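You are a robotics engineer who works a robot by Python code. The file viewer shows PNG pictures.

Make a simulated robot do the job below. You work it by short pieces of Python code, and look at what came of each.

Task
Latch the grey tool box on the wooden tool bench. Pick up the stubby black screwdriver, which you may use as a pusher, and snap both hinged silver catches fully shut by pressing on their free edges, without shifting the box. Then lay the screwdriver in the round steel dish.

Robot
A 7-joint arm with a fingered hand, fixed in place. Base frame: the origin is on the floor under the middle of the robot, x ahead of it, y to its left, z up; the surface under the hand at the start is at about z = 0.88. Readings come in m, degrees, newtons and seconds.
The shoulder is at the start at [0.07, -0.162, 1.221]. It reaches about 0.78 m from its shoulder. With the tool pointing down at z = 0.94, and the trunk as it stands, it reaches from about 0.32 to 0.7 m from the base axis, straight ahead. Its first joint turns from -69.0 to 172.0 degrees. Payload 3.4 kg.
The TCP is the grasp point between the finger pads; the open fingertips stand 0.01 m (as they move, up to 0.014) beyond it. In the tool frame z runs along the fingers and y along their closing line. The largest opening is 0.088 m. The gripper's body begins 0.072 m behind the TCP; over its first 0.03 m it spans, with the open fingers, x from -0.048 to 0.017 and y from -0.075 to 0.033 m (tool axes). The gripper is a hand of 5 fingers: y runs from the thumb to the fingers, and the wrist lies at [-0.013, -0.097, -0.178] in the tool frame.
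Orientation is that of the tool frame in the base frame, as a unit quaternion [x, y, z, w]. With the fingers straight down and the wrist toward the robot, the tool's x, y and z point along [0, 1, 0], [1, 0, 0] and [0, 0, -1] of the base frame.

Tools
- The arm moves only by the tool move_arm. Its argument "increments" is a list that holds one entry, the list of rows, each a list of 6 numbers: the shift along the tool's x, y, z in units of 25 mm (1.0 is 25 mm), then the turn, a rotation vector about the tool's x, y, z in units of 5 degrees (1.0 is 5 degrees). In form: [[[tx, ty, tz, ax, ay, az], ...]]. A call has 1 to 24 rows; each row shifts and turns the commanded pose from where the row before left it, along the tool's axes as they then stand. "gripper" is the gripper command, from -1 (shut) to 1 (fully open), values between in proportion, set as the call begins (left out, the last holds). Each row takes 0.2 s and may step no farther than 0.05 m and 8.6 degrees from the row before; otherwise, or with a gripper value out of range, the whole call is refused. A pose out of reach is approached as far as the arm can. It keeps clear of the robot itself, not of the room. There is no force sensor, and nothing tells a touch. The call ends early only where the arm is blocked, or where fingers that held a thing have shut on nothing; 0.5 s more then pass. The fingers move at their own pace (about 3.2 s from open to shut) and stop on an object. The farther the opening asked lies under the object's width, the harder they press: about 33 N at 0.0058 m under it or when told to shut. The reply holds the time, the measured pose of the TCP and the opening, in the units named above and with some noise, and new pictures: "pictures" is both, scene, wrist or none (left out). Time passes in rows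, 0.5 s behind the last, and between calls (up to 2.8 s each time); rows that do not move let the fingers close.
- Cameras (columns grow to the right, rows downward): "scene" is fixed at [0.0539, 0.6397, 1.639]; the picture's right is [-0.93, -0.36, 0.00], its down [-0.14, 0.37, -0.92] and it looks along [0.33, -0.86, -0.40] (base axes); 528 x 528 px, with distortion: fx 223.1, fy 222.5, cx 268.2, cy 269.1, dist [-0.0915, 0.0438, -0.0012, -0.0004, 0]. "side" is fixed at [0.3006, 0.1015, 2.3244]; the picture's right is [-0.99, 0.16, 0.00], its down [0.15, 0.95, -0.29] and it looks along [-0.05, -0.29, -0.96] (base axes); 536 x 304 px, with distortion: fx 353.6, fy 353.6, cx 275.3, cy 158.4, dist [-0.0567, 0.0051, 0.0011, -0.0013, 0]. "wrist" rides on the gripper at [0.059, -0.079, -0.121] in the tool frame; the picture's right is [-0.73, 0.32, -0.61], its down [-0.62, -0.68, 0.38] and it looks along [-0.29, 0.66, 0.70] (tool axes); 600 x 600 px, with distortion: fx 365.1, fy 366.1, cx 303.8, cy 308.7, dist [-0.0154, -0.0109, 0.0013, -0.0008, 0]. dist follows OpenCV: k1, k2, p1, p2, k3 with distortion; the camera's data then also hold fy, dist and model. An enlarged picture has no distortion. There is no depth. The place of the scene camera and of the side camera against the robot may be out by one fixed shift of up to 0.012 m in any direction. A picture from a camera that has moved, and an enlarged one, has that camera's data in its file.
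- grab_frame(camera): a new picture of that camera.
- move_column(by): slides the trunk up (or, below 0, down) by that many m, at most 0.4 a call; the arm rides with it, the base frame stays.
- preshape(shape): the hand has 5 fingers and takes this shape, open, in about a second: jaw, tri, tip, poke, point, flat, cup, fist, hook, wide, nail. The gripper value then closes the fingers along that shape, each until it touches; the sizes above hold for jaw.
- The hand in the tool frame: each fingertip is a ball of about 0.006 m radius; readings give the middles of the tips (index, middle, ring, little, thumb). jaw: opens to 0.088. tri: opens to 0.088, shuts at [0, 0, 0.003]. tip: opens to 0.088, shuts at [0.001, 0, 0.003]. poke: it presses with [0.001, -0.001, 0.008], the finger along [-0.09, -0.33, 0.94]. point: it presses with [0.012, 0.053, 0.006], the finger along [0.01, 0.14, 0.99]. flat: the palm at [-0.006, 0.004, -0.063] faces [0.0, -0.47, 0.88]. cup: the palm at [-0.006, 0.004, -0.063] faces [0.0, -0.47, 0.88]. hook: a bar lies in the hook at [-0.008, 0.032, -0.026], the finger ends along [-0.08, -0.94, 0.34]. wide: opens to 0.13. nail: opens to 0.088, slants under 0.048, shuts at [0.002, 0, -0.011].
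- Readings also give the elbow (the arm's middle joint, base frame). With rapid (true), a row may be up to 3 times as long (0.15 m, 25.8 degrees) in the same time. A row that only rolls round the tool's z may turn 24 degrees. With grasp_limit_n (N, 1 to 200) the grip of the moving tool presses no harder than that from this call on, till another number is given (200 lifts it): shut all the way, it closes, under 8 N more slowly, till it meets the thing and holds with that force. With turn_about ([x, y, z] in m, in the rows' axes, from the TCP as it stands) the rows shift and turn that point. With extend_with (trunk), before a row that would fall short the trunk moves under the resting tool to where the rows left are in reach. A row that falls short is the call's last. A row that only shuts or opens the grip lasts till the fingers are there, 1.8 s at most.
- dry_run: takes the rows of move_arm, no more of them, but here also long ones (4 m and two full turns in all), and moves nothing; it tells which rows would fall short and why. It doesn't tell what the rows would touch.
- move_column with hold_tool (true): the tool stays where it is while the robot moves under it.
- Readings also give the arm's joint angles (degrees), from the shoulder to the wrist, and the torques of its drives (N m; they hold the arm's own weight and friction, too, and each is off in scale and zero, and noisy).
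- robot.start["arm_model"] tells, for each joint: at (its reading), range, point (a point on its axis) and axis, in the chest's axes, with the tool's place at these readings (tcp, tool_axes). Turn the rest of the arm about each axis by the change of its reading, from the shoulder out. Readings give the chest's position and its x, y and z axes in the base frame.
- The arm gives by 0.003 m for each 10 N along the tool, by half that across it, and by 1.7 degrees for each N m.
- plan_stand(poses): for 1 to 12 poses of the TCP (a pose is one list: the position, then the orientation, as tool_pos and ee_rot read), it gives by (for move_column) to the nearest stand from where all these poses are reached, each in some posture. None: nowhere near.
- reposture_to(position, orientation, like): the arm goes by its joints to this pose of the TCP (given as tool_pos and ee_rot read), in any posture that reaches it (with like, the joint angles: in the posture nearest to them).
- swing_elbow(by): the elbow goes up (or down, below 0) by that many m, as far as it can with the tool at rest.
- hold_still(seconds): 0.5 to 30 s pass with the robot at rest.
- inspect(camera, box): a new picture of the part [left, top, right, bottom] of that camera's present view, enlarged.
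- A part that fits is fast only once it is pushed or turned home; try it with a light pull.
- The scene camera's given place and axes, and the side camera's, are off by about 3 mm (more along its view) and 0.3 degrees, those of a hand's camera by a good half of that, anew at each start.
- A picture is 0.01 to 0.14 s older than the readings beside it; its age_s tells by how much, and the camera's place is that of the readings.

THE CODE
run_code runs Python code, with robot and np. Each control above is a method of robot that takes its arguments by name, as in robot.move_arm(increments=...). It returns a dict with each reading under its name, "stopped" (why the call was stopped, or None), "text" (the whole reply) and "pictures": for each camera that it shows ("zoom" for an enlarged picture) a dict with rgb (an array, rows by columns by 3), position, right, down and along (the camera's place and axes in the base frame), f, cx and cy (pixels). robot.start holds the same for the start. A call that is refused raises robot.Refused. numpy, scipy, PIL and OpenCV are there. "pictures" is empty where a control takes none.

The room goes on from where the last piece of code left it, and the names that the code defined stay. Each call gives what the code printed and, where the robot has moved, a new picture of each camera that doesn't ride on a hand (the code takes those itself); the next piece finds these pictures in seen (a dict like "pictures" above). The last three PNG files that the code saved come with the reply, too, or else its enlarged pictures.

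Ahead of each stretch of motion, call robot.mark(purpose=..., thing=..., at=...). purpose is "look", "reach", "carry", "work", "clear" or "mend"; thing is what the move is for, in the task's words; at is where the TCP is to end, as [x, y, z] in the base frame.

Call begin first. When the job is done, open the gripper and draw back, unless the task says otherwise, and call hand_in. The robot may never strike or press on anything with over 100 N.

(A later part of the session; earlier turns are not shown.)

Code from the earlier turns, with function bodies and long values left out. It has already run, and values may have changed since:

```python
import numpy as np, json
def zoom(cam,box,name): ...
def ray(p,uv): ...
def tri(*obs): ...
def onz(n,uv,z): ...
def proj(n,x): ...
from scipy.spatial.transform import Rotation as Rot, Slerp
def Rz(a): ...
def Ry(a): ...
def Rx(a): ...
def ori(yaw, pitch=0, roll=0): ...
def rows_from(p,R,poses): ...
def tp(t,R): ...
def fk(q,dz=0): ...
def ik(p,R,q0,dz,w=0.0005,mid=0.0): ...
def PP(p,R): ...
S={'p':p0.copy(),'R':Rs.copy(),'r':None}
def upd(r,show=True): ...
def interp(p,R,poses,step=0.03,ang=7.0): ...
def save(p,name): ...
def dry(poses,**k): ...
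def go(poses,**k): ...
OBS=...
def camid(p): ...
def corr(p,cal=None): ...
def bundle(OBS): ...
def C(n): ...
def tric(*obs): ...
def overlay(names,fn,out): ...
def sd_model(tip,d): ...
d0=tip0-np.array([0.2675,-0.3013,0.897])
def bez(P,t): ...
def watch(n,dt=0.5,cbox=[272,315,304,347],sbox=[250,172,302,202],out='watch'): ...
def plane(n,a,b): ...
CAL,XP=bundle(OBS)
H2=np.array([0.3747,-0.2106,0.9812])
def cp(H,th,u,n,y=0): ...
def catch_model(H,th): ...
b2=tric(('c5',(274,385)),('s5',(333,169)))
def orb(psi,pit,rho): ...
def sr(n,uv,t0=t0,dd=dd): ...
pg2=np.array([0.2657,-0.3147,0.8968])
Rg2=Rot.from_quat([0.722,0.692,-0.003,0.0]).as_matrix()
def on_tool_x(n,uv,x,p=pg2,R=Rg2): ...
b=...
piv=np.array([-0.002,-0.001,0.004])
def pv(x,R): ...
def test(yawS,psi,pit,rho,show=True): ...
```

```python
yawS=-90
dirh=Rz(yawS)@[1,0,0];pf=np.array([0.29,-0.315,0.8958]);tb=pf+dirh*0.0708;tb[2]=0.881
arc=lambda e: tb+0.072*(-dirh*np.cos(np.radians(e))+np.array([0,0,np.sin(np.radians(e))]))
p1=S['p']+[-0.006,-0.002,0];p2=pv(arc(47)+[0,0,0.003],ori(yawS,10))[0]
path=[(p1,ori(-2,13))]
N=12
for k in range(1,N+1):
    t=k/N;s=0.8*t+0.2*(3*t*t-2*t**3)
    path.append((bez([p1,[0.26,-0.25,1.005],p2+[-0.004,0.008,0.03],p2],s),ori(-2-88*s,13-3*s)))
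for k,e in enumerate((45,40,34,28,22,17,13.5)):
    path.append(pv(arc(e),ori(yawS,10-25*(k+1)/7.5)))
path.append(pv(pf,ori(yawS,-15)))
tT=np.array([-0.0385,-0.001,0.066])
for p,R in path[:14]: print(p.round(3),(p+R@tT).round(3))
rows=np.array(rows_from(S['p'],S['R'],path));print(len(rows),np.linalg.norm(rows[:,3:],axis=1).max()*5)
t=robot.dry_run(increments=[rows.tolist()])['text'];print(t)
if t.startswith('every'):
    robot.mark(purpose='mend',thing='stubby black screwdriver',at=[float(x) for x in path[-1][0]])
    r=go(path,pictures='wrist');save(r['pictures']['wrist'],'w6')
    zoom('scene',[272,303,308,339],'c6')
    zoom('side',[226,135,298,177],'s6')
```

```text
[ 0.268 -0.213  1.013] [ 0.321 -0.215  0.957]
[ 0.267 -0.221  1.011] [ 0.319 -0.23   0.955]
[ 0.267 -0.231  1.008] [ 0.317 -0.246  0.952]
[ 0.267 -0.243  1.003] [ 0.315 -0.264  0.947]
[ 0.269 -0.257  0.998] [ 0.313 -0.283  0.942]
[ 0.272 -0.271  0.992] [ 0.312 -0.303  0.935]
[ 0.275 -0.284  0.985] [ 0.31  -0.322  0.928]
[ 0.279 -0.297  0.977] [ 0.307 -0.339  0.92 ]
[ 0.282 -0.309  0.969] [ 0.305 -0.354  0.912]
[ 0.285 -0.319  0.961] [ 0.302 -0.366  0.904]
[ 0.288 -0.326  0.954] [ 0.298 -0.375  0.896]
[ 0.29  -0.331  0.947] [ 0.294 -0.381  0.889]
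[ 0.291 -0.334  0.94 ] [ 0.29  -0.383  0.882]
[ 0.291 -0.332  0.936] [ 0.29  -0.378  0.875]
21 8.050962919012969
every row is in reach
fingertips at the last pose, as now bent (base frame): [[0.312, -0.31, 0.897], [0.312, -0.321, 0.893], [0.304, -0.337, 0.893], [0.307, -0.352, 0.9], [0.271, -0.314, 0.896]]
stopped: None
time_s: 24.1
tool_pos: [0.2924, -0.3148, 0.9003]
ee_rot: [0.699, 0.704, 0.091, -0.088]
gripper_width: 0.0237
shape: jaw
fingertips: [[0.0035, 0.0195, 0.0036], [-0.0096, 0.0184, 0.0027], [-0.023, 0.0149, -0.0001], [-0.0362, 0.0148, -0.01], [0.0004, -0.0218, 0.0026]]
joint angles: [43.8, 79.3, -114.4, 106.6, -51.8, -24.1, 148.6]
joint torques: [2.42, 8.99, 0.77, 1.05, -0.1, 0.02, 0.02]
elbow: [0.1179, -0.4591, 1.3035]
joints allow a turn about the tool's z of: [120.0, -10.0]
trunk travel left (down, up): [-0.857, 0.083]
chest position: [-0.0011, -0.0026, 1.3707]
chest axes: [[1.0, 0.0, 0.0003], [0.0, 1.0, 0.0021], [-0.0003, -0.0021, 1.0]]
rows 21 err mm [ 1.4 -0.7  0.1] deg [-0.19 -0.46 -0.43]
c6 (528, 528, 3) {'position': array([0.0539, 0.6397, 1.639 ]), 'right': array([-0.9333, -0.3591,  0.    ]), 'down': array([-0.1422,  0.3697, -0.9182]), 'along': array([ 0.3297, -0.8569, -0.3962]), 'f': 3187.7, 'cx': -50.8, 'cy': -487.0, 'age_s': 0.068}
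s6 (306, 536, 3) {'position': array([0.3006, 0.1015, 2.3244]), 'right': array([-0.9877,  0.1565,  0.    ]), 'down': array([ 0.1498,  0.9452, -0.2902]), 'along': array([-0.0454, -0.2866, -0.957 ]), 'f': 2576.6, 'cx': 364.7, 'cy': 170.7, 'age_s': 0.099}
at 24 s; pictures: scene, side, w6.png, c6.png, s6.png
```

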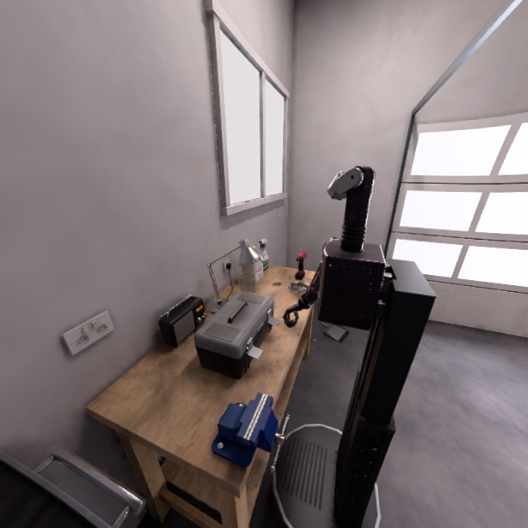

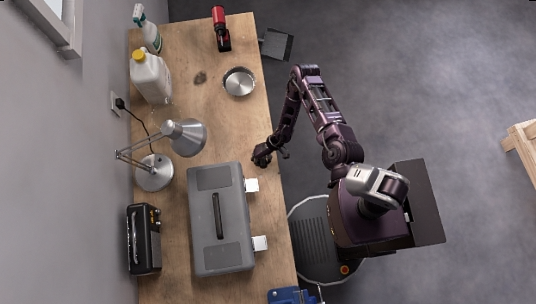

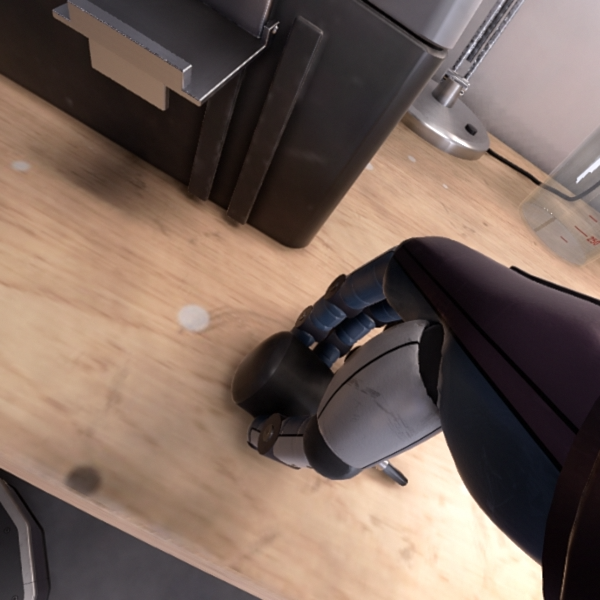

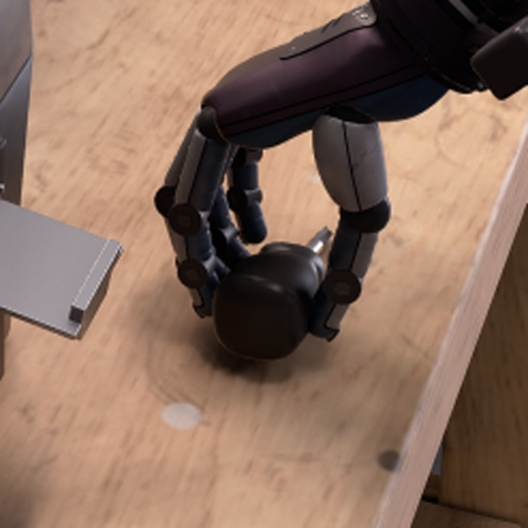

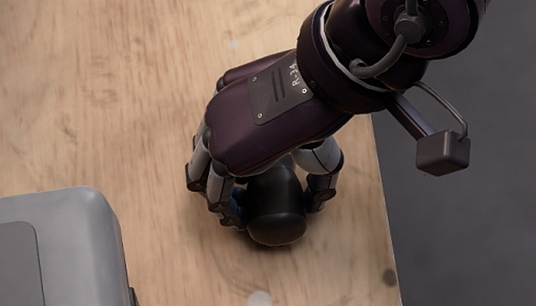

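```python
zoom('wrist',[215,295,415,495],'w6_sd')
zoom('wrist',[45,0,290,245],'w6_c')
def sd_model(tip,d):
    d=np.array(d)/np.linalg.norm(d);e1=np.cross(d,[0,0,1.]);e1/=np.linalg.norm(e1);e2=np.cross(d,e1)
    th=np.linspace(0,2*np.pi,40);out=[([np.array(tip),np.array(tip)-d*0.0955],(0,255,0))]
    for s,r in [(0.001,0.001),(0.016,0.0029),(0.046,0.014),(0.066,0.017),(0.0875,0.0175),(0.0917,0.014),(0.0943,0.008)]:
        out.append(([np.array(tip)-d*s+r*(np.cos(t)*e1+np.sin(t)*e2) for t in th],(255,255,0)))
    return out
print(tric(('w6',(406,484)),('c6',(331,226))))
```

```text
w6_sd (600, 600, 3) {'position': array([ 0.2141, -0.2879,  1.0316]), 'right': array([ 0.3262, -0.854 ,  0.4053]), 'down': array([-0.6762, -0.5104, -0.5312]), 'along': array([ 0.6606, -0.1008, -0.744 ]), 'f': 1089.5, 'cx': 265.9, 'cy': 41.8, 'age_s': 0.041}
w6_c (600, 600, 3) {'position': array([ 0.2141, -0.2879,  1.0316]), 'right': array([ 0.3262, -0.854 ,  0.4053]), 'down': array([-0.6762, -0.5104, -0.5312]), 'along': array([ 0.6606, -0.1008, -0.744 ]), 'f': 849.5, 'cx': 629.3, 'cy': 747.9, 'age_s': 0.041}
(array([ 0.2865, -0.3811,  0.8886]), [0.0003, 0.0003])
at 24 s; pictures: w6_sd.png, w6_c.png
```

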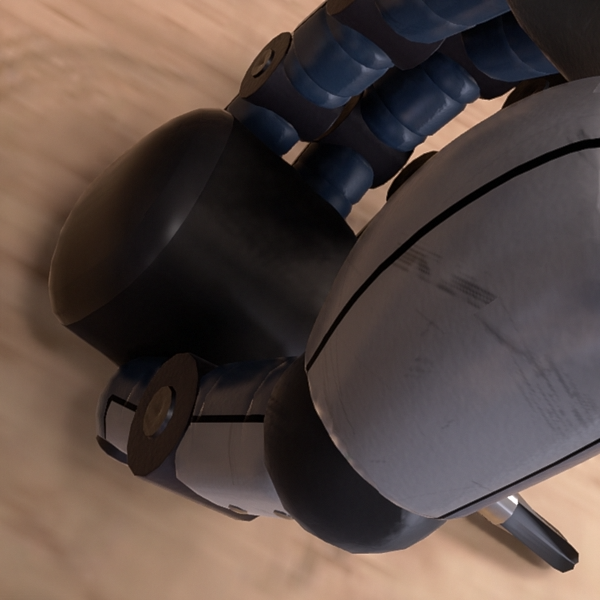

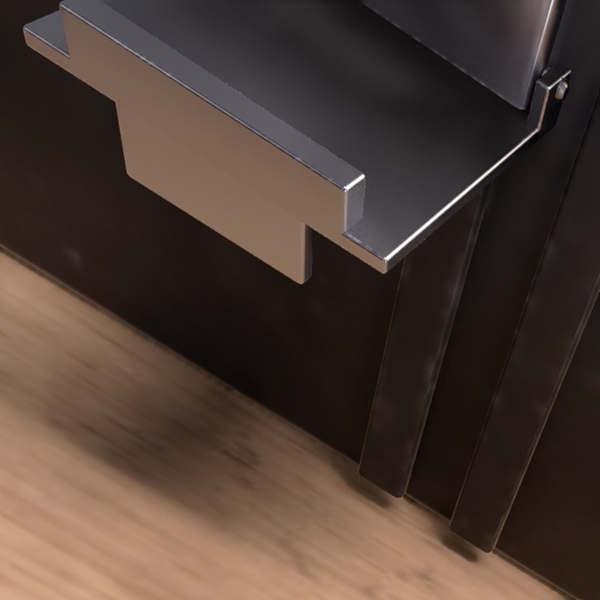

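```python
for n,uv in dict(c2_free_far=(386,261),c2_free_near=(24,28),c2_lip_far=(346,189),c2_lip_far_in=(365,175),c2_tab_far=(303,284),c2_tab_near=(127,173),c2_hinge_far=(540,130),c2_pin_far=(562,90),c2_ear_far=(571,71)).items():
    print(n,proj(C('w6_c'),XP[n]).round(0),uv);OBS[n].append(('w6_c',uv))
for n,uv in dict(c2_free_far=(29,258),c2_lip_far=(69,212),c2_lip_far_in=(88,227),c2_tab_far=(17,180),c2_hinge_far=(229,384),c2_pin_far=(266,405),c2_ear_far=(290,408),c2_keeper_far=(526,383),c2_keeper_near=(548,138)).items():
    print(n,proj(C('w5_c'),XP[n]).round(0),uv);OBS[n].append(('w5_c',uv))
OBS['spot'].append(('w6',(194,318)));OBS['spot_d'].append(('w6',(83,479)));OBS['spot3'].append(('w6',(21,165)))
OBS['spot'].append(('w2',(221,258)));OBS['spot_d'].append(('w2',(131,401)))
CAL,XP=bundle(OBS)
print((CAL*1000).round(1))
for n in XP: print(n,XP[n].round(4))
ring=tric(('w6_sd',(149,218)),('s6',(277,226)),('c6',(259,314)));print('ring',ring)
print('band',tric(('w6_sd',(509,512)),('c6',(322,238))),'tip',tric(('w6_sd',(572,566)),('c6',(331,228))))
print(onz(C('w6_sd'),(572,566),0.882))
ring=ring[0]
o,dr=ray(C('w6_sd'),(572,566))
from scipy.optimize import brentq
f=lambda l: np.linalg.norm(o+dr*l-ring)-0.0875
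l=brentq(f,0.15,0.25);tip=o+dr*l;print('tip',tip)
overlay(['w6_sd','c6','s6'],lambda:sd_model(tip,tip-ring),'ov')
print('tool: ring',S['R'].T@(ring-S['p']),'tip',S['R'].T@(tip-S['p']))
```

```text
c2_free_far [386. 270.] (386, 261)
c2_free_near [23. 41.] (24, 28)
c2_lip_far [347. 199.] (346, 189)
c2_lip_far_in [364. 185.] (365, 175)
c2_tab_far [302. 294.] (303, 284)
c2_tab_near [127. 186.] (127, 173)
c2_hinge_far [538. 137.] (540, 130)
c2_pin_far [563.  99.] (562, 90)
c2_ear_far [572.  78.] (571, 71)
c2_free_far [ 29. 263.] (29, 258)
c2_lip_far [ 68. 221.] (69, 212)
c2_lip_far_in [ 88. 234.] (88, 227)
c2_tab_far [ 15. 187.] (17, 180)
c2_hinge_far [229. 391.] (229, 384)
c2_pin_far [267. 411.] (266, 405)
c2_ear_far [289. 416.] (290, 408)
c2_keeper_far [531. 393.] (526, 383)
c2_keeper_near [550. 144.] (548, 138)
cost 36.105913219023506
[[ 0.7 -1.6  1.8  0.9  0.5  0.4]
 [-2.3 -1.2 -1.1  0.1 -2.2 -3.2]
 [ 1.7 -3.3  0.  -0.2 -3.2 -1.6]]
c2_free_far [ 0.3254 -0.2374  0.9702]
c2_free_near [ 0.3248 -0.185   0.9701]
c2_hinge_far [ 0.37   -0.2375  0.9785]
c2_hinge_near [ 0.3703 -0.1851  0.9777]
c2_lip_far [ 0.3243 -0.231   0.9763]
c2_lip_far_in [ 0.3285 -0.231   0.977 ]
c2_lip_near_in [ 0.3284 -0.1914  0.9762]
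c2_tab_far [ 0.3267 -0.2253  0.9591]
c2_tab_near [ 0.3265 -0.1978  0.959 ]
c2_pin_far [ 0.3737 -0.2382  0.984 ]
c2_ear_far [ 0.377  -0.2375  0.9861]
c2_keeper_far [ 0.373  -0.2294  1.0287]
c2_keeper_near [ 0.3727 -0.1919  1.0283]
c2_keeperlow_far [ 0.3715 -0.2299  0.996 ]
rib [ 0.3752 -0.2295  0.8886]
spot [ 0.3094 -0.263   0.8825]
spot_d [ 0.2329 -0.2662  0.882 ]
spot3 [ 0.3353 -0.1495  0.8827]
spot2 [ 0.2356 -0.6899  0.8821]
tip [ 0.2681 -0.3868  0.8891]
dish [ 0.3444 -0.7015  0.8945]
c1_free_near [0.3246 0.0388 0.969 ]
c1_free_far [ 0.325  -0.0135  0.9695]
c1_hinge_near [0.37   0.0387 0.9767]
c1_hinge_far [ 0.3699 -0.0136  0.9769]
ring (array([ 0.2929, -0.301 ,  0.9049]), [0.0001, 0.0004, 0.0005])
band (array([ 0.2859, -0.3675,  0.8953]), [0.0002, 0.0002]) tip (array([ 0.286 , -0.3826,  0.8897]), [0.0002, 0.0002])
[ 0.29   -0.3878  0.882 ]
tip [ 0.28873215 -0.38602911  0.88467799]
tool: ring [ 0.0145087   0.00061283 -0.00098589] tip [-0.07284002 -0.00420876 -0.00277572]
at 24 s; pictures: ov.png
```

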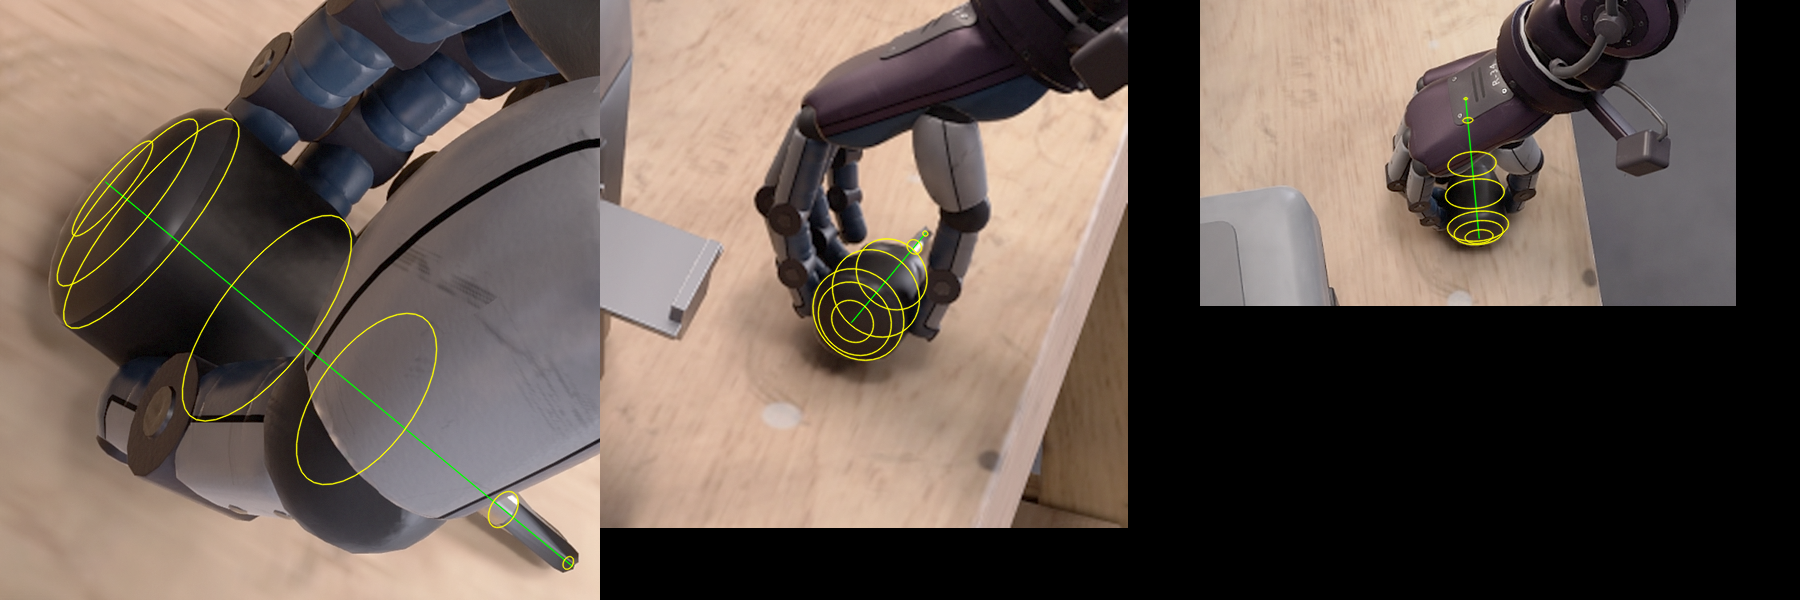

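```python
ringT=np.array([0.0145,0.0003,-0.0005]);axT=ringT-np.array([-0.0728,-0.0042,-0.0028]);axT/=np.linalg.norm(axT)
H2=np.array([0.3737,-0.2113,0.9835]);H1=np.array([0.3735,0.0126,0.9828])
SP=[]
for x,xm,yp in [(0.004,0.01,0.034),(-0.009,-0.006,0.043),(-0.023,-0.022,0.04),(-0.036,-0.038,0.03)]:
    SP+=[('tip',[x,0.019,0.003 if x>-0.03 else -0.01],0.007),('dip',[x,0.028,-0.009],0.008),('pip',[(x+xm)/2,yp,-0.028],0.009),('mcp',[xm,0.026,-0.066],0.011)]
SP+=[('palm',[0,0,-0.085],0.02),('palm',[-0.028,0,-0.085],0.02),('heel',[-0.014,-0.03,-0.105],0.034),('flange',[-0.013,-0.05,-0.12],0.042),('wrist',[-0.013,-0.097,-0.178],0.055),
     ('ttip',[0.0004,-0.0218,0.0026],0.007),('tIP',[0,-0.026,-0.013],0.009),('tMCP',[0.002,-0.03,-0.035],0.011),('tbase',[0.003,-0.025,-0.06],0.016),('cam',[0.062,-0.088,-0.13],0.026),('sdtip',[-0.0728,-0.004,-0.003],0.003)]
def dbox(x,lo,hi): return np.linalg.norm(np.maximum(0,np.maximum(np.array(lo)-x,x-np.array(hi))))
def dcatch(x,H,th):
    t=np.radians(th);v=x-H;l=np.array([v@[-np.sin(t),0,np.cos(t)],v@[-np.cos(t),0,-np.sin(t)],v[1]])
    return min(dbox(l,[0,0.0047,-.0262],[0.0505,0.007,.0262]),dbox(l,[0.048,0.007,-.014],[0.0505,0.016,.014]),dbox(l,[0.046,-0.0015,-.02],[0.0505,0.005,.02]))
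def clear(p,R,th2=100,th1=100):
    out={}
    for nm,c,r in SP:
        x=p+R@c
        for ob,dv in [('bench',dbox(x,[0.225,-1.05,0.8],[0.8,0.45,0.882])),('box',dbox(x,[0.370,-0.30,0.88],[0.6,0.11,1.06])),('c2',dcatch(x,H2,th2)),('c1',dcatch(x,H1,th1))]:
            if ob not in out or dv-r<out[ob][0]: out[ob]=(dv-r,nm)
    return ' '.join('%s %d %s;'%(k,round(v[0]*1000),v[1]) for k,v in out.items())
def press_pose(H,th,R,off=(0,0,0)):
    xi=np.interp(th,[25,40,55,75,90],[0.0072,0.0062,0.0042,0.001,-0.0005]);rr=np.interp(th,[25,40,55,75,90],[0.006,0.010,0.014,0.0172,0.018])
    a=R@axT;up=np.array([0,0,1.])-a*a[2];up/=np.linalg.norm(up)
    return (cp(H,th,0.0495,0.016)-xi*a-rr*up-R@ringT+np.array(off),R)
Rb=orb(-4,14,72)
pre=press_pose(H2,100,Rb,(-0.012,0,-0.004))[0];print(pre)
ps=S['p'].copy();Ra=S['R'].copy()
sl=Slerp([0,1],Rot.from_matrix([Ra,Rb]));print(np.degrees(Rot.from_matrix(Ra.T@Rb).magnitude()))
path=[(ps+[0,0,0.008],sl(0.01).as_matrix())]
N=16
for k in range(1,N+1):
    t=k/N;s=0.8*t+0.2*(3*t*t-2*t**3)
    path.append((bez([path[0][0],[0.29,-0.31,0.95],[0.275,-0.235,0.938],pre],s),sl(0.01+0.99*min(s,1)).as_matrix()))
for p,R in path: print(p.round(3),clear(p,R))
rows=np.array(rows_from(S['p'],S['R'],path));print(len(rows),np.linalg.norm(rows[:,3:],axis=1).max()*5)
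for th in (100,85,70,55,40,25,10,0):
    p,R=press_pose(H2,th,Rb);print(th,p.round(4),clear(p,R,th))
rest=[press_pose(H2,th,Rb) for th in (100,60,30,0)]+[([0.295,-0.19,1.01],Rb),([0.28,-0.1,0.96],Rb),([0.285,-0.01,0.935],Rb)]+[press_pose(H1,th,Rb) for th in (100,60,30,0)]
dry(path);dry(path[::2]+rest)
```

```text
[ 0.30553825 -0.20998196  0.93417421]
98.14416419814421
[ 0.292 -0.315  0.908] bench 7 sdtip; box 36 pip; c2 74 mcp; c1 284 cam;
[ 0.292 -0.313  0.914] bench 10 sdtip; box 37 pip; c2 75 pip; c1 285 cam;
[ 0.291 -0.311  0.92 ] bench 13 sdtip; box 37 pip; c2 75 pip; c1 286 cam;
[ 0.29  -0.307  0.925] bench 15 sdtip; box 38 pip; c2 74 pip; c1 287 cam;
[ 0.289 -0.302  0.929] bench 17 sdtip; box 38 pip; c2 72 dip; c1 282 ttip;
[ 0.288 -0.295  0.933] bench 18 sdtip; box 38 pip; c2 67 tip; c1 274 ttip;
[ 0.288 -0.288  0.935] bench 20 sdtip; box 38 pip; c2 61 tip; c1 265 ttip;
[ 0.287 -0.279  0.937] bench 21 sdtip; box 39 pip; c2 55 tip; c1 255 ttip;
[ 0.287 -0.27   0.938] bench 22 sdtip; box 41 pip; c2 50 tip; c1 245 ttip;
[ 0.287 -0.261  0.939] bench 21 dip; box 43 pip; c2 46 tip; c1 235 ttip;
[ 0.287 -0.251  0.939] bench 19 dip; box 44 mcp; c2 44 tip; c1 225 ttip;
[ 0.289 -0.242  0.938] bench 17 dip; box 45 mcp; c2 40 tip; c1 216 ttip;
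[ 0.291 -0.234  0.937] bench 15 dip; box 46 mcp; c2 38 tIP; c1 207 ttip;
[ 0.294 -0.226  0.937] bench 14 dip; box 39 cam; c2 33 tMCP; c1 199 ttip;
[ 0.297 -0.22   0.936] bench 13 dip; box 31 cam; c2 27 tMCP; c1 192 ttip;
[ 0.301 -0.214  0.935] bench 11 pip; box 23 cam; c2 22 tMCP; c1 186 ttip;
[ 0.306 -0.21   0.934] bench 9 pip; box 17 cam; c2 17 tMCP; c1 182 ttip;
17 6.670448628611566
100 [ 0.3175 -0.21    0.9382] bench 13 pip; box 7 cam; c2 5 tMCP; c1 180 ttip;
85 [ 0.3123 -0.2099  0.9511] bench 26 pip; box 18 cam; c2 7 ttip; c1 181 ttip;
70 [ 0.309  -0.2098  0.9656] bench 41 pip; box 30 cam; c2 9 ttip; c1 181 ttip;
55 [ 0.3084 -0.2097  0.9809] bench 56 pip; box 42 cam; c2 12 ttip; c1 183 ttip;
40 [ 0.3114 -0.2095  0.9968] bench 72 pip; box 40 pip; c2 15 ttip; c1 186 ttip;
25 [ 0.3183 -0.2094  1.011 ] bench 86 pip; box 33 pip; c2 18 ttip; c1 189 ttip;
10 [ 0.3294 -0.2094  1.0189] bench 94 pip; box 22 pip; c2 17 pip; c1 191 ttip;
0 [ 0.3377 -0.2094  1.0224] bench 97 pip; box 13 pip; c2 12 pip; c1 192 ttip;
dry: every row is in reach
dry: every row is in reach
at 24 s; pictures: scene, side
```

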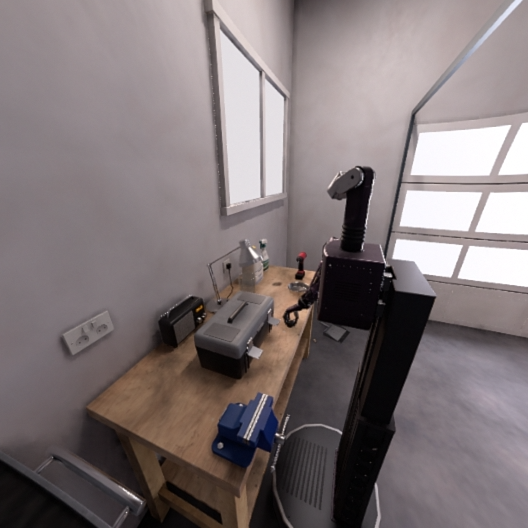

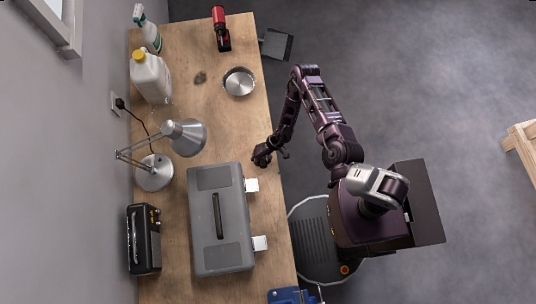

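```python
path=[(ps+[0,0,0.008],sl(0.01).as_matrix())]
N=13
for k in range(1,N+1):
    t=k/N;s=0.8*t+0.2*(3*t*t-2*t**3)
    path.append((bez([path[0][0],[0.29,-0.31,0.95],[0.275,-0.235,0.938],pre],s),sl(0.01+0.99*min(s,1)).as_matrix()))
t=robot.dry_run(increments=[rows_from(S['p'],S['R'],path)])['text'];print(t)
if t.startswith('every'):
    robot.mark(purpose='reach',thing='right silver catch, with the screwdriver butt',at=[float(x) for x in pre])
    r=go(path,pictures='wrist');save(r['pictures']['wrist'],'w7')
    zoom('scene',[262,305,298,341],'c7')
    zoom('side',[226,168,278,198],'s7')
```

```text
every row is in reach
fingertips at the last pose, as now bent (base frame): [[0.314, -0.213, 0.914], [0.3, -0.212, 0.912], [0.287, -0.213, 0.914], [0.273, -0.221, 0.914], [0.303, -0.2, 0.953]]
stopped: None
time_s: 28.0
tool_pos: [0.3044, -0.2101, 0.9341]
ee_rot: [0.805, 0.042, 0.12, -0.58]
gripper_width: 0.0258
shape: jaw
fingertips: [[0.0066, 0.0185, 0.0026], [-0.0096, 0.0184, 0.0027], [-0.0235, 0.0152, -0.0002], [-0.0362, 0.0148, -0.01], [-0.0002, -0.0224, 0.0015]]
joint angles: [70.0, 69.1, -139.7, 105.8, 44.7, 6.2, 156.5]
joint torques: [6.54, 4.75, 1.58, 2.46, 0.06, 0.45, -0.05]
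elbow: [0.1824, -0.4461, 1.3066]
joints allow a turn about the tool's z of: [0.0, 0.0]
trunk travel left (down, up): [-0.857, 0.083]
chest position: [-0.0005, -0.0029, 1.3707]
chest axes: [[1.0, 0.0, -0.0002], [0.0, 1.0, 0.0023], [0.0002, -0.0023, 1.0]]
rows 14 err mm [-1.1 -0.1 -0.1] deg [0.01 0.21 0.08]
c7 (528, 528, 3) {'position': array([0.0539, 0.6397, 1.639 ]), 'right': array([-0.9333, -0.3591,  0.    ]), 'down': array([-0.1422,  0.3697, -0.9182]), 'along': array([ 0.3297, -0.8569, -0.3962]), 'f': 3195.5, 'cx': 93.3, 'cy': -517.8, 'age_s': 0.106}
s7 (306, 536, 3) {'position': array([0.3006, 0.1015, 2.3244]), 'right': array([-0.9877,  0.1565,  0.    ]), 'down': array([ 0.1498,  0.9452, -0.2902]), 'along': array([-0.0454, -0.2866, -0.957 ]), 'f': 3608.7, 'cx': 505.7, 'cy': -98.0, 'age_s': 0.07}
at 28 s; pictures: scene, side, w7.png, c7.png, s7.png
```

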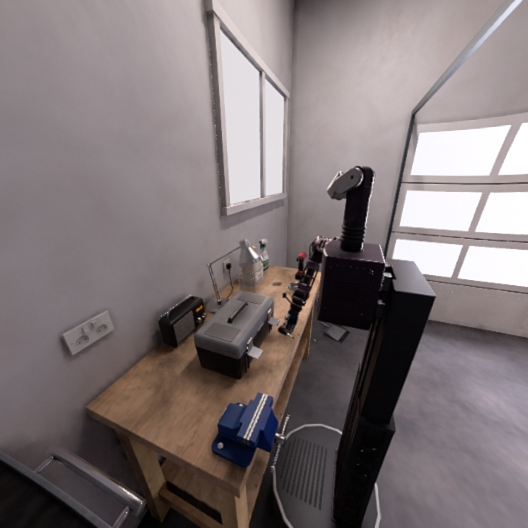

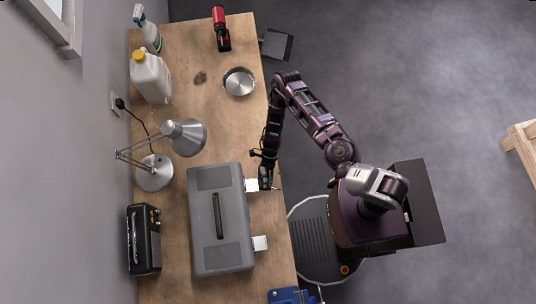

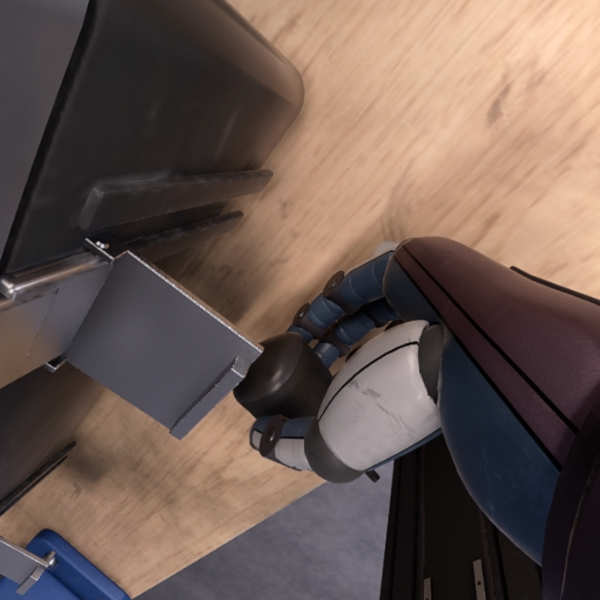

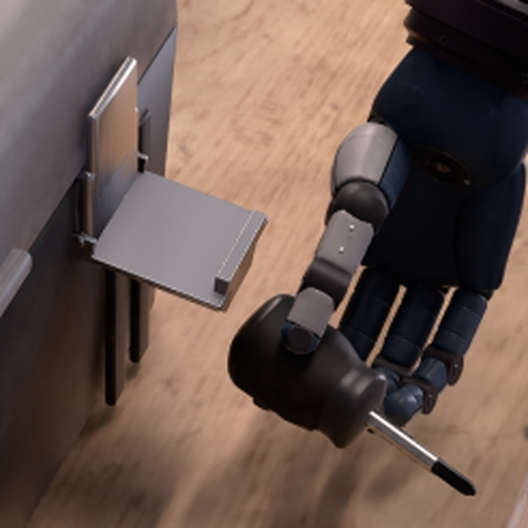

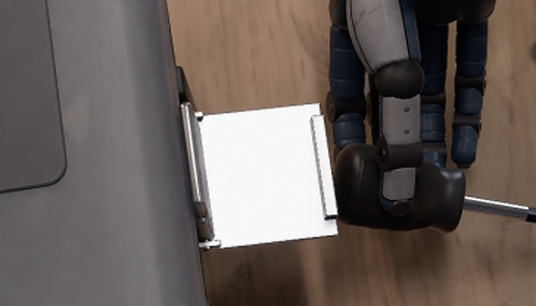

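```python
zoom('side',[238,168,290,198],'s7b')
zoom('wrist',[215,295,415,495],'w7_sd')
zoom('wrist',[30,210,280,460],'w7_c')
print('band',tric(('c7',(435,465)),('s7',(527,215))))
print('tip',tric(('c7',(476,494)),('w7',(378,480))))
print('ring',tric(('c7',(262,344)),('s7',(355,183))))
```

```text
s7b (306, 536, 3) {'position': array([0.3006, 0.1015, 2.3244]), 'right': array([-0.9877,  0.1565,  0.    ]), 'down': array([ 0.1498,  0.9452, -0.2902]), 'along': array([-0.0454, -0.2866, -0.957 ]), 'f': 3608.7, 'cx': 383.1, 'cy': -98.0, 'age_s': 0.07}
w7_sd (600, 600, 3) {'position': array([ 0.3287, -0.3017,  1.0554]), 'right': array([-0.7235, -0.625 , -0.2931]), 'down': array([-0.6888,  0.6256,  0.3662]), 'along': array([-0.0455,  0.4669, -0.8832]), 'f': 1089.5, 'cx': 265.9, 'cy': 41.8, 'age_s': 0.046}
w7_c (600, 600, 3) {'position': array([ 0.3287, -0.3017,  1.0554]), 'right': array([-0.7235, -0.625 , -0.2931]), 'down': array([-0.6888,  0.6256,  0.3662]), 'along': array([-0.0455,  0.4669, -0.8832]), 'f': 862.1, 'cx': 656.0, 'cy': 237.6, 'age_s': 0.046}
band (array([ 0.251 , -0.1915,  0.9217]), [0.0002, 0.0002])
tip (array([ 0.2368, -0.1905,  0.9147]), [0.0002, 0.0002])
ring (array([ 0.3171, -0.2107,  0.9381]), [0.001, 0.001])
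at 28 s; pictures: s7b.png, w7_sd.png, w7_c.png
```

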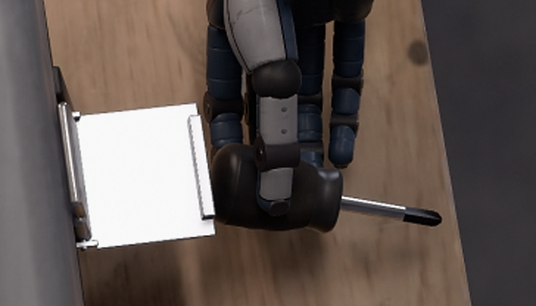

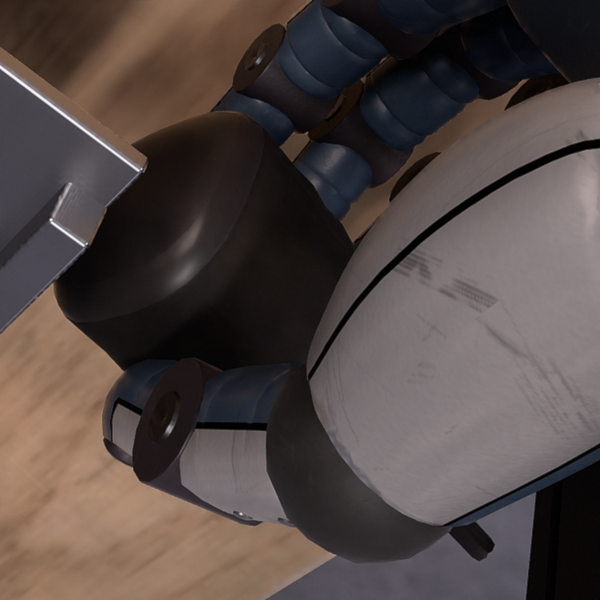

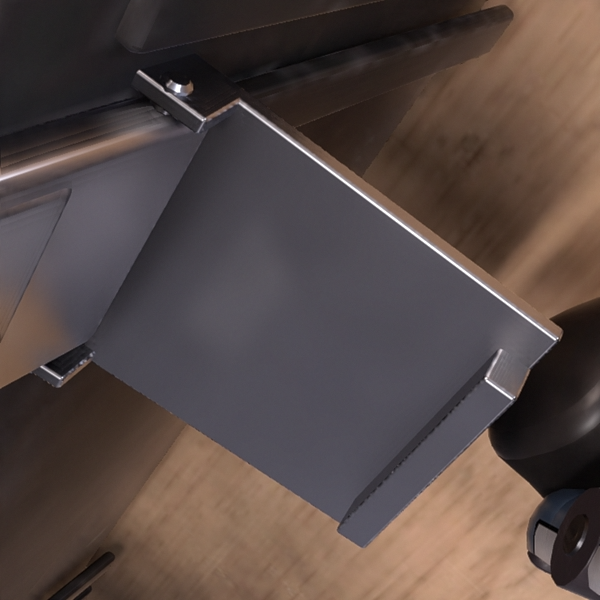

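```python
for n,uv in dict(c2_free_far=(559,339),c2_lip_far=(514,398),c2_lip_far_in=(485,378),c2_lip_near_in=(337,530),c2_hinge_far=(239,101),c2_hinge_near=(91,359),c2_pin_far=(179,86),c2_ear_far=(136,72)).items():
    print(n,proj(C('w7_c'),XP[n]).round(0),uv);OBS[n].append(('w7_c',uv))
OBS['tip7']=[('c7',(476,494)),('s7b',(442,220)),('w7_sd',(488,554))]
OBS['band7']=[('c7',(435,465)),('s7b',(405,214))]
CAL,XP=bundle(OBS)
print((CAL*1000).round(1))
for n in XP: print(n,XP[n].round(4))
ring=tric(('w7_sd',(165,222)),('s7b',(234,184)),('c7',(260,345)));print(ring,np.linalg.norm(ring[0]-XP['tip7']))
ring=ring[0];tip=XP['tip7']
print('tool: ring',S['R'].T@(ring-S['p']),'tip',S['R'].T@(tip-S['p']),'dir',(ring-tip)/np.linalg.norm(ring-tip))
overlay(['w7_sd','c7','s7b'],lambda:sd_model(tip,tip-ring)+catch_model(H2,100),'ov')
```

```text
c2_free_far [540. 356.] (559, 339)
c2_lip_far [495. 417.] (514, 398)
c2_lip_far_in [466. 397.] (485, 378)
c2_lip_near_in [323. 545.] (337, 530)
c2_hinge_far [218. 119.] (239, 101)
c2_hinge_near [ 77. 372.] (91, 359)
c2_pin_far [156. 103.] (179, 86)
c2_ear_far [113.  89.] (136, 72)
cost 43.59152783843113
[[-0.2 -0.3  3.   0.1  1.3  1.4]
 [-2.1 -1.   1.8 -0.5 -2.5 -1.7]
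 [ 0.3 -2.4  2.  -0.8 -3.6 -0.3]]
c2_free_far [ 0.3256 -0.2374  0.9677]
c2_free_near [ 0.3251 -0.185   0.9677]
c2_hinge_far [ 0.3702 -0.2375  0.9759]
c2_hinge_near [ 0.3706 -0.1851  0.9753]
c2_lip_far [ 0.3246 -0.231   0.9738]
c2_lip_far_in [ 0.3288 -0.2309  0.9745]
c2_lip_near_in [ 0.3288 -0.1914  0.9737]
c2_tab_far [ 0.3268 -0.2253  0.9568]
c2_tab_near [ 0.3266 -0.1979  0.9568]
c2_pin_far [ 0.3737 -0.2382  0.9816]
c2_ear_far [ 0.3771 -0.2375  0.9836]
c2_keeper_far [ 0.3732 -0.2295  1.0263]
c2_keeper_near [ 0.373  -0.192   1.0258]
c2_keeperlow_far [ 0.3717 -0.23    0.9934]
rib [ 0.3754 -0.2295  0.8861]
spot [ 0.3097 -0.2628  0.88  ]
spot_d [ 0.2332 -0.2661  0.8795]
spot3 [ 0.3356 -0.1493  0.8804]
spot2 [ 0.2354 -0.6897  0.8791]
tip [ 0.2682 -0.3866  0.8864]
dish [ 0.3441 -0.7014  0.8915]
c1_free_near [0.3252 0.0388 0.9666]
c1_free_far [ 0.3256 -0.0135  0.9671]
c1_hinge_near [0.3707 0.0386 0.9743]
c1_hinge_far [ 0.3705 -0.0137  0.9746]
tip7 [ 0.2369 -0.188   0.914 ]
band7 [ 0.2512 -0.1917  0.9189]
(array([ 0.3171, -0.2098,  0.936 ]), [0.0004, 0.0013, 0.0017]) 0.08599984274233666
tool: ring [0.01272759 0.00077381 0.00154907] tip [-0.07177935 -0.00258012  0.01714719] dir [ 0.93276414 -0.25402883  0.25577414]
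at 28 s; pictures: ov.png
```

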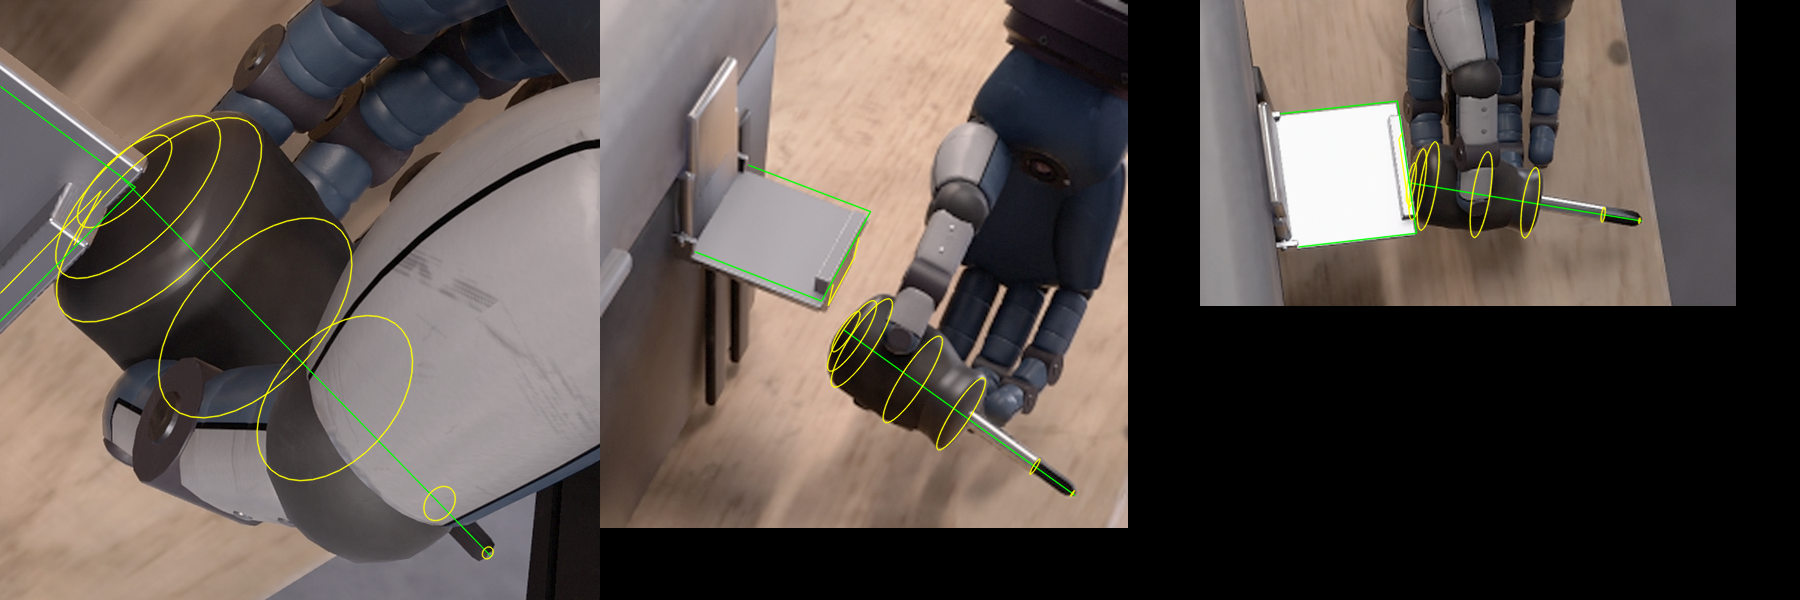

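```python
H2=np.array([0.3738,-0.2113,0.9812]);H1=np.array([0.3739,0.0126,0.9804])
tipT=S['R'].T@(tip-S['p']);axT=S['R'].T@(ring-tip);axT/=np.linalg.norm(axT);ringT=tipT+axT*0.0868;print(ringT,axT)
Rb=orb(-3,14,72)
path=[press_pose(H2,100,Rb,(-0.006,0,-0.003)),press_pose(H2,100,Rb,(0,0,-0.0025))]+[press_pose(H2,th,Rb) for th in (98,91,83,75,67,59,52)]
for (p,R),th in zip(path,(100,100,98,91,83,75,67,59,52)): print(p.round(4),clear(p,R,th))
t=robot.dry_run(increments=[rows_from(S['p'],S['R'],path+[press_pose(H2,th,Rb) for th in (40,25,10,0)])])['text'];print(t)
if t.startswith('every'):
    robot.mark(purpose='work',thing='right silver catch',at=[float(x) for x in press_pose(H2,0,Rb)[0]])
    r=go(path,pictures='wrist');save(r['pictures']['wrist'],'w8')
    zoom('scene',[262,300,298,336],'c8')
    zoom('side',[232,168,284,198],'s8')
```

```text
[0.01351386 0.00080502 0.00140394] [ 0.98264063  0.03899926 -0.1813738 ]
[ 0.3133 -0.2129  0.9345] bench 10 pip; box 9 cam; c2 9 tMCP; c1 184 ttip;
[ 0.3193 -0.2129  0.935 ] bench 10 pip; box 4 cam; c2 3 tMCP; c1 183 ttip;
[ 0.3185 -0.2129  0.9391] bench 14 pip; box 6 cam; c2 4 tMCP; c1 183 ttip;
[ 0.3161 -0.2129  0.945 ] bench 20 pip; box 11 cam; c2 4 ttip; c1 183 ttip;
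[ 0.3135 -0.2127  0.9522] bench 27 pip; box 17 cam; c2 5 ttip; c1 183 ttip;
[ 0.3117 -0.2125  0.9596] bench 35 pip; box 23 cam; c2 6 ttip; c1 184 ttip;
[ 0.3104 -0.2121  0.9677] bench 43 pip; box 30 cam; c2 8 ttip; c1 184 ttip;
[ 0.31   -0.2118  0.9758] bench 51 pip; box 37 cam; c2 9 ttip; c1 185 ttip;
[ 0.3105 -0.2114  0.983 ] bench 58 pip; box 40 pip; c2 11 ttip; c1 186 ttip;
would fall short: row 7, 9, 10, 11, 12 (row 7: joint 3, 7 at its end (1 is at the shoulder); short by 0.01 m and 0.0 degrees; another posture of the arm reaches the last pose; with extend_with the robot looks for a place from which the rows are in reach)
fingertips at the last pose, as now bent (base frame): [[0.35, -0.214, 1.003], [0.335, -0.213, 0.999], [0.32, -0.214, 1.001], [0.307, -0.223, 1.001], [0.336, -0.201, 1.04]]
at 28 s; pictures: scene, side
```

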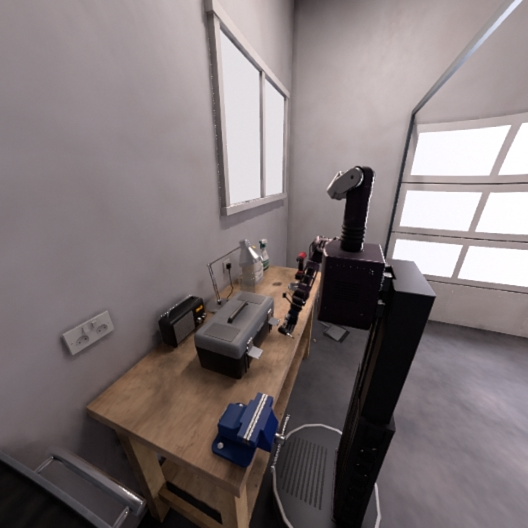

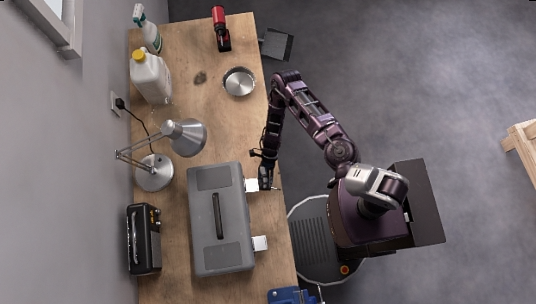

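```python
for psi,pit,rho in [(-4,14,68),(-4,14,64),(-5,15,60),(-8,14,68),(-8,14,64),(-4,10,66)]:
    R=orb(psi,pit,rho);Rm=Slerp([0,1],Rot.from_matrix([S['R'],R]))(0.55).as_matrix()
    path=[press_pose(H2,100,Rm,(-0.006,0,-0.003)),press_pose(H2,100,R,(0,0,-0.0025))]+[press_pose(H2,th,R) for th in (98,91,83,75,67,59,52,40,30,20,10,0)]
    print(psi,pit,rho,clear(*path[1]));dry(path)
    q=np.array(S['r']['joint angles']);out=[]
    for p,RR in path:
        q,e,ea,pts=ik(p,RR,q,0.15);out.append(q.round(0))
    print(out[0],out[1],out[6],out[-1])
```

```text
-4 14 68 bench 13 pip; box 7 cam; c2 3 tMCP; c1 182 ttip;
dry: every row is in reach
[  72.   69. -140.  106.   45.    4.  157.] [  72.   69. -139.  107.   45.    0.  157.] [  84.   73. -147.  114.   56.   -3.  146.] [  95.   79. -145.  119.   87.  -16.  118.]
-4 14 64 bench 16 pip; box 10 cam; c2 3 tMCP; c1 181 ttip;
dry: every row is in reach
[  70.   70. -136.  108.   44.   -1.  157.] [  67.   71. -130.  110.   42.   -9.  159.] [  77.   76. -137.  117.   47.  -12.  154.] [  94.   80. -142.  122.   71.  -21.  135.]
-5 15 60 bench 17 dip; box 17 cam; c2 4 ttip; c1 179 ttip;
dry: every row is in reach
[  64.   72. -127.  110.   39.   -7.  161.] [  60.   73. -121.  113.   32.  -17.  167.] [  66.   78. -123.  121.   37.  -21.  162.] [  77.   82. -123.  126.   58.  -29.  146.]
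-8 14 68 bench 13 pip; box 12 cam; c2 4 ttip; c1 181 ttip;
dry: every row is in reach
[  67.   71. -134.  107.   45.    1.  157.] [  61.   72. -125.  109.   43.   -4.  159.] [  71.   77. -132.  116.   47.   -8.  155.] [  91.   81. -140.  121.   74.  -16.  134.]
-8 14 64 bench 16 pip; box 15 cam; c2 3 ttip; c1 180 ttip;
dry: every row is in reach
[  64.   72. -128.  109.   42.   -4.  159.] [  58.   73. -119.  112.   35.  -12.  166.] [  64.   79. -123.  119.   40.  -16.  161.] [  77.   82. -123.  124.   63.  -25.  144.]
-4 10 66 bench 16 pip; box 0 cam; c2 2 tMCP; c1 181 ttip;
dry: every row is in reach
[  77.   67. -146.  107.   46.    3.  159.] [  80.   66. -147.  108.   65.   -2.  143.] [  86.   73. -147.  115.   72.   -9.  134.] [  98.   78. -145.  120.   88.  -22.  122.]
at 28 s; pictures: scene, side
```

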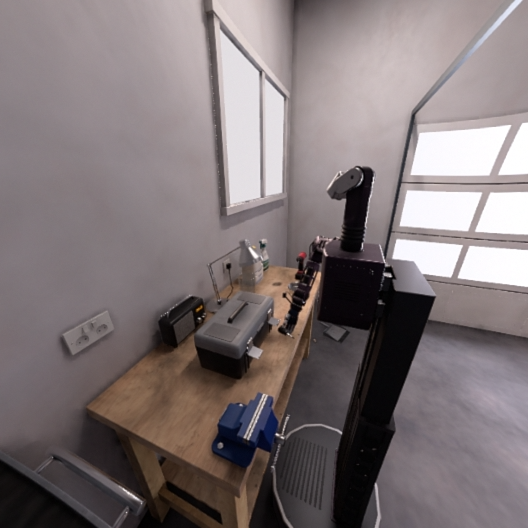

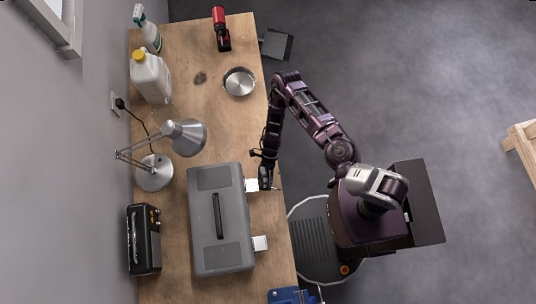

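```python
Rb=orb(-4,14,66);Rm=Slerp([0,1],Rot.from_matrix([S['R'],Rb]))(0.55).as_matrix()
path=[press_pose(H2,100,Rm,(-0.006,0,-0.003)),press_pose(H2,100,Rb,(0,0,-0.0025))]+[press_pose(H2,th,Rb) for th in (98,91,83,75,67,59,52)]
t=robot.dry_run(increments=[rows_from(S['p'],S['R'],path+[press_pose(H2,th,Rb) for th in (40,25,10,0)])])['text'];print(t)
if t.startswith('every'):
    robot.mark(purpose='work',thing='right silver catch',at=[float(x) for x in press_pose(H2,0,Rb)[0]])
    r=go(path,pictures='wrist');save(r['pictures']['wrist'],'w8')
    zoom('scene',[262,300,298,336],'c8')
    zoom('side',[232,168,284,198],'s8')
```

```text
every row is in reach
fingertips at the last pose, as now bent (base frame): [[0.35, -0.215, 1.003], [0.335, -0.214, 1.0], [0.32, -0.214, 1.001], [0.307, -0.223, 1.002], [0.336, -0.199, 1.039]]
stopped: None
time_s: 30.3
tool_pos: [0.3099, -0.2106, 0.9834]
ee_rot: [0.833, 0.038, 0.122, -0.539]
gripper_width: 0.0249
shape: jaw
fingertips: [[0.0066, 0.0185, 0.0026], [-0.009, 0.0192, 0.0026], [-0.0224, 0.0153, 0.0002], [-0.0362, 0.0148, -0.01], [0.0004, -0.022, 0.0027]]
joint angles: [68.8, 80.3, -124.8, 119.0, 64.2, -14.6, 134.6]
joint torques: [5.86, 3.68, 2.2, 2.46, 0.09, 0.7, -0.04]
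elbow: [0.1331, -0.4599, 1.3304]
joints allow a turn about the tool's z of: [100.0, 0.0]
trunk travel left (down, up): [-0.857, 0.083]
chest position: [-0.0004, -0.0025, 1.372]
chest axes: [[1.0, 0.0, 0.0001], [0.0, 1.0, 0.0024], [-0.0001, -0.0024, 1.0]]
rows 9 err mm [-0.8  0.5  0.3] deg [ 0.3   0.08 -0.1 ]
c8 (528, 528, 3) {'position': array([0.0539, 0.6397, 1.639 ]), 'right': array([-0.9333, -0.3591,  0.    ]), 'down': array([-0.1422,  0.3697, -0.9182]), 'along': array([ 0.3297, -0.8569, -0.3962]), 'f': 3195.5, 'cx': 92.6, 'cy': -443.7, 'age_s': 0.092}
s8 (306, 536, 3) {'position': array([0.3006, 0.1015, 2.3244]), 'right': array([-0.9877,  0.1565,  0.    ]), 'down': array([ 0.1498,  0.9452, -0.2902]), 'along': array([-0.0454, -0.2866, -0.957 ]), 'f': 3608.7, 'cx': 444.4, 'cy': -98.0, 'age_s': 0.123}
at 30 s; pictures: scene, side, w8.png, c8.png, s8.png
```

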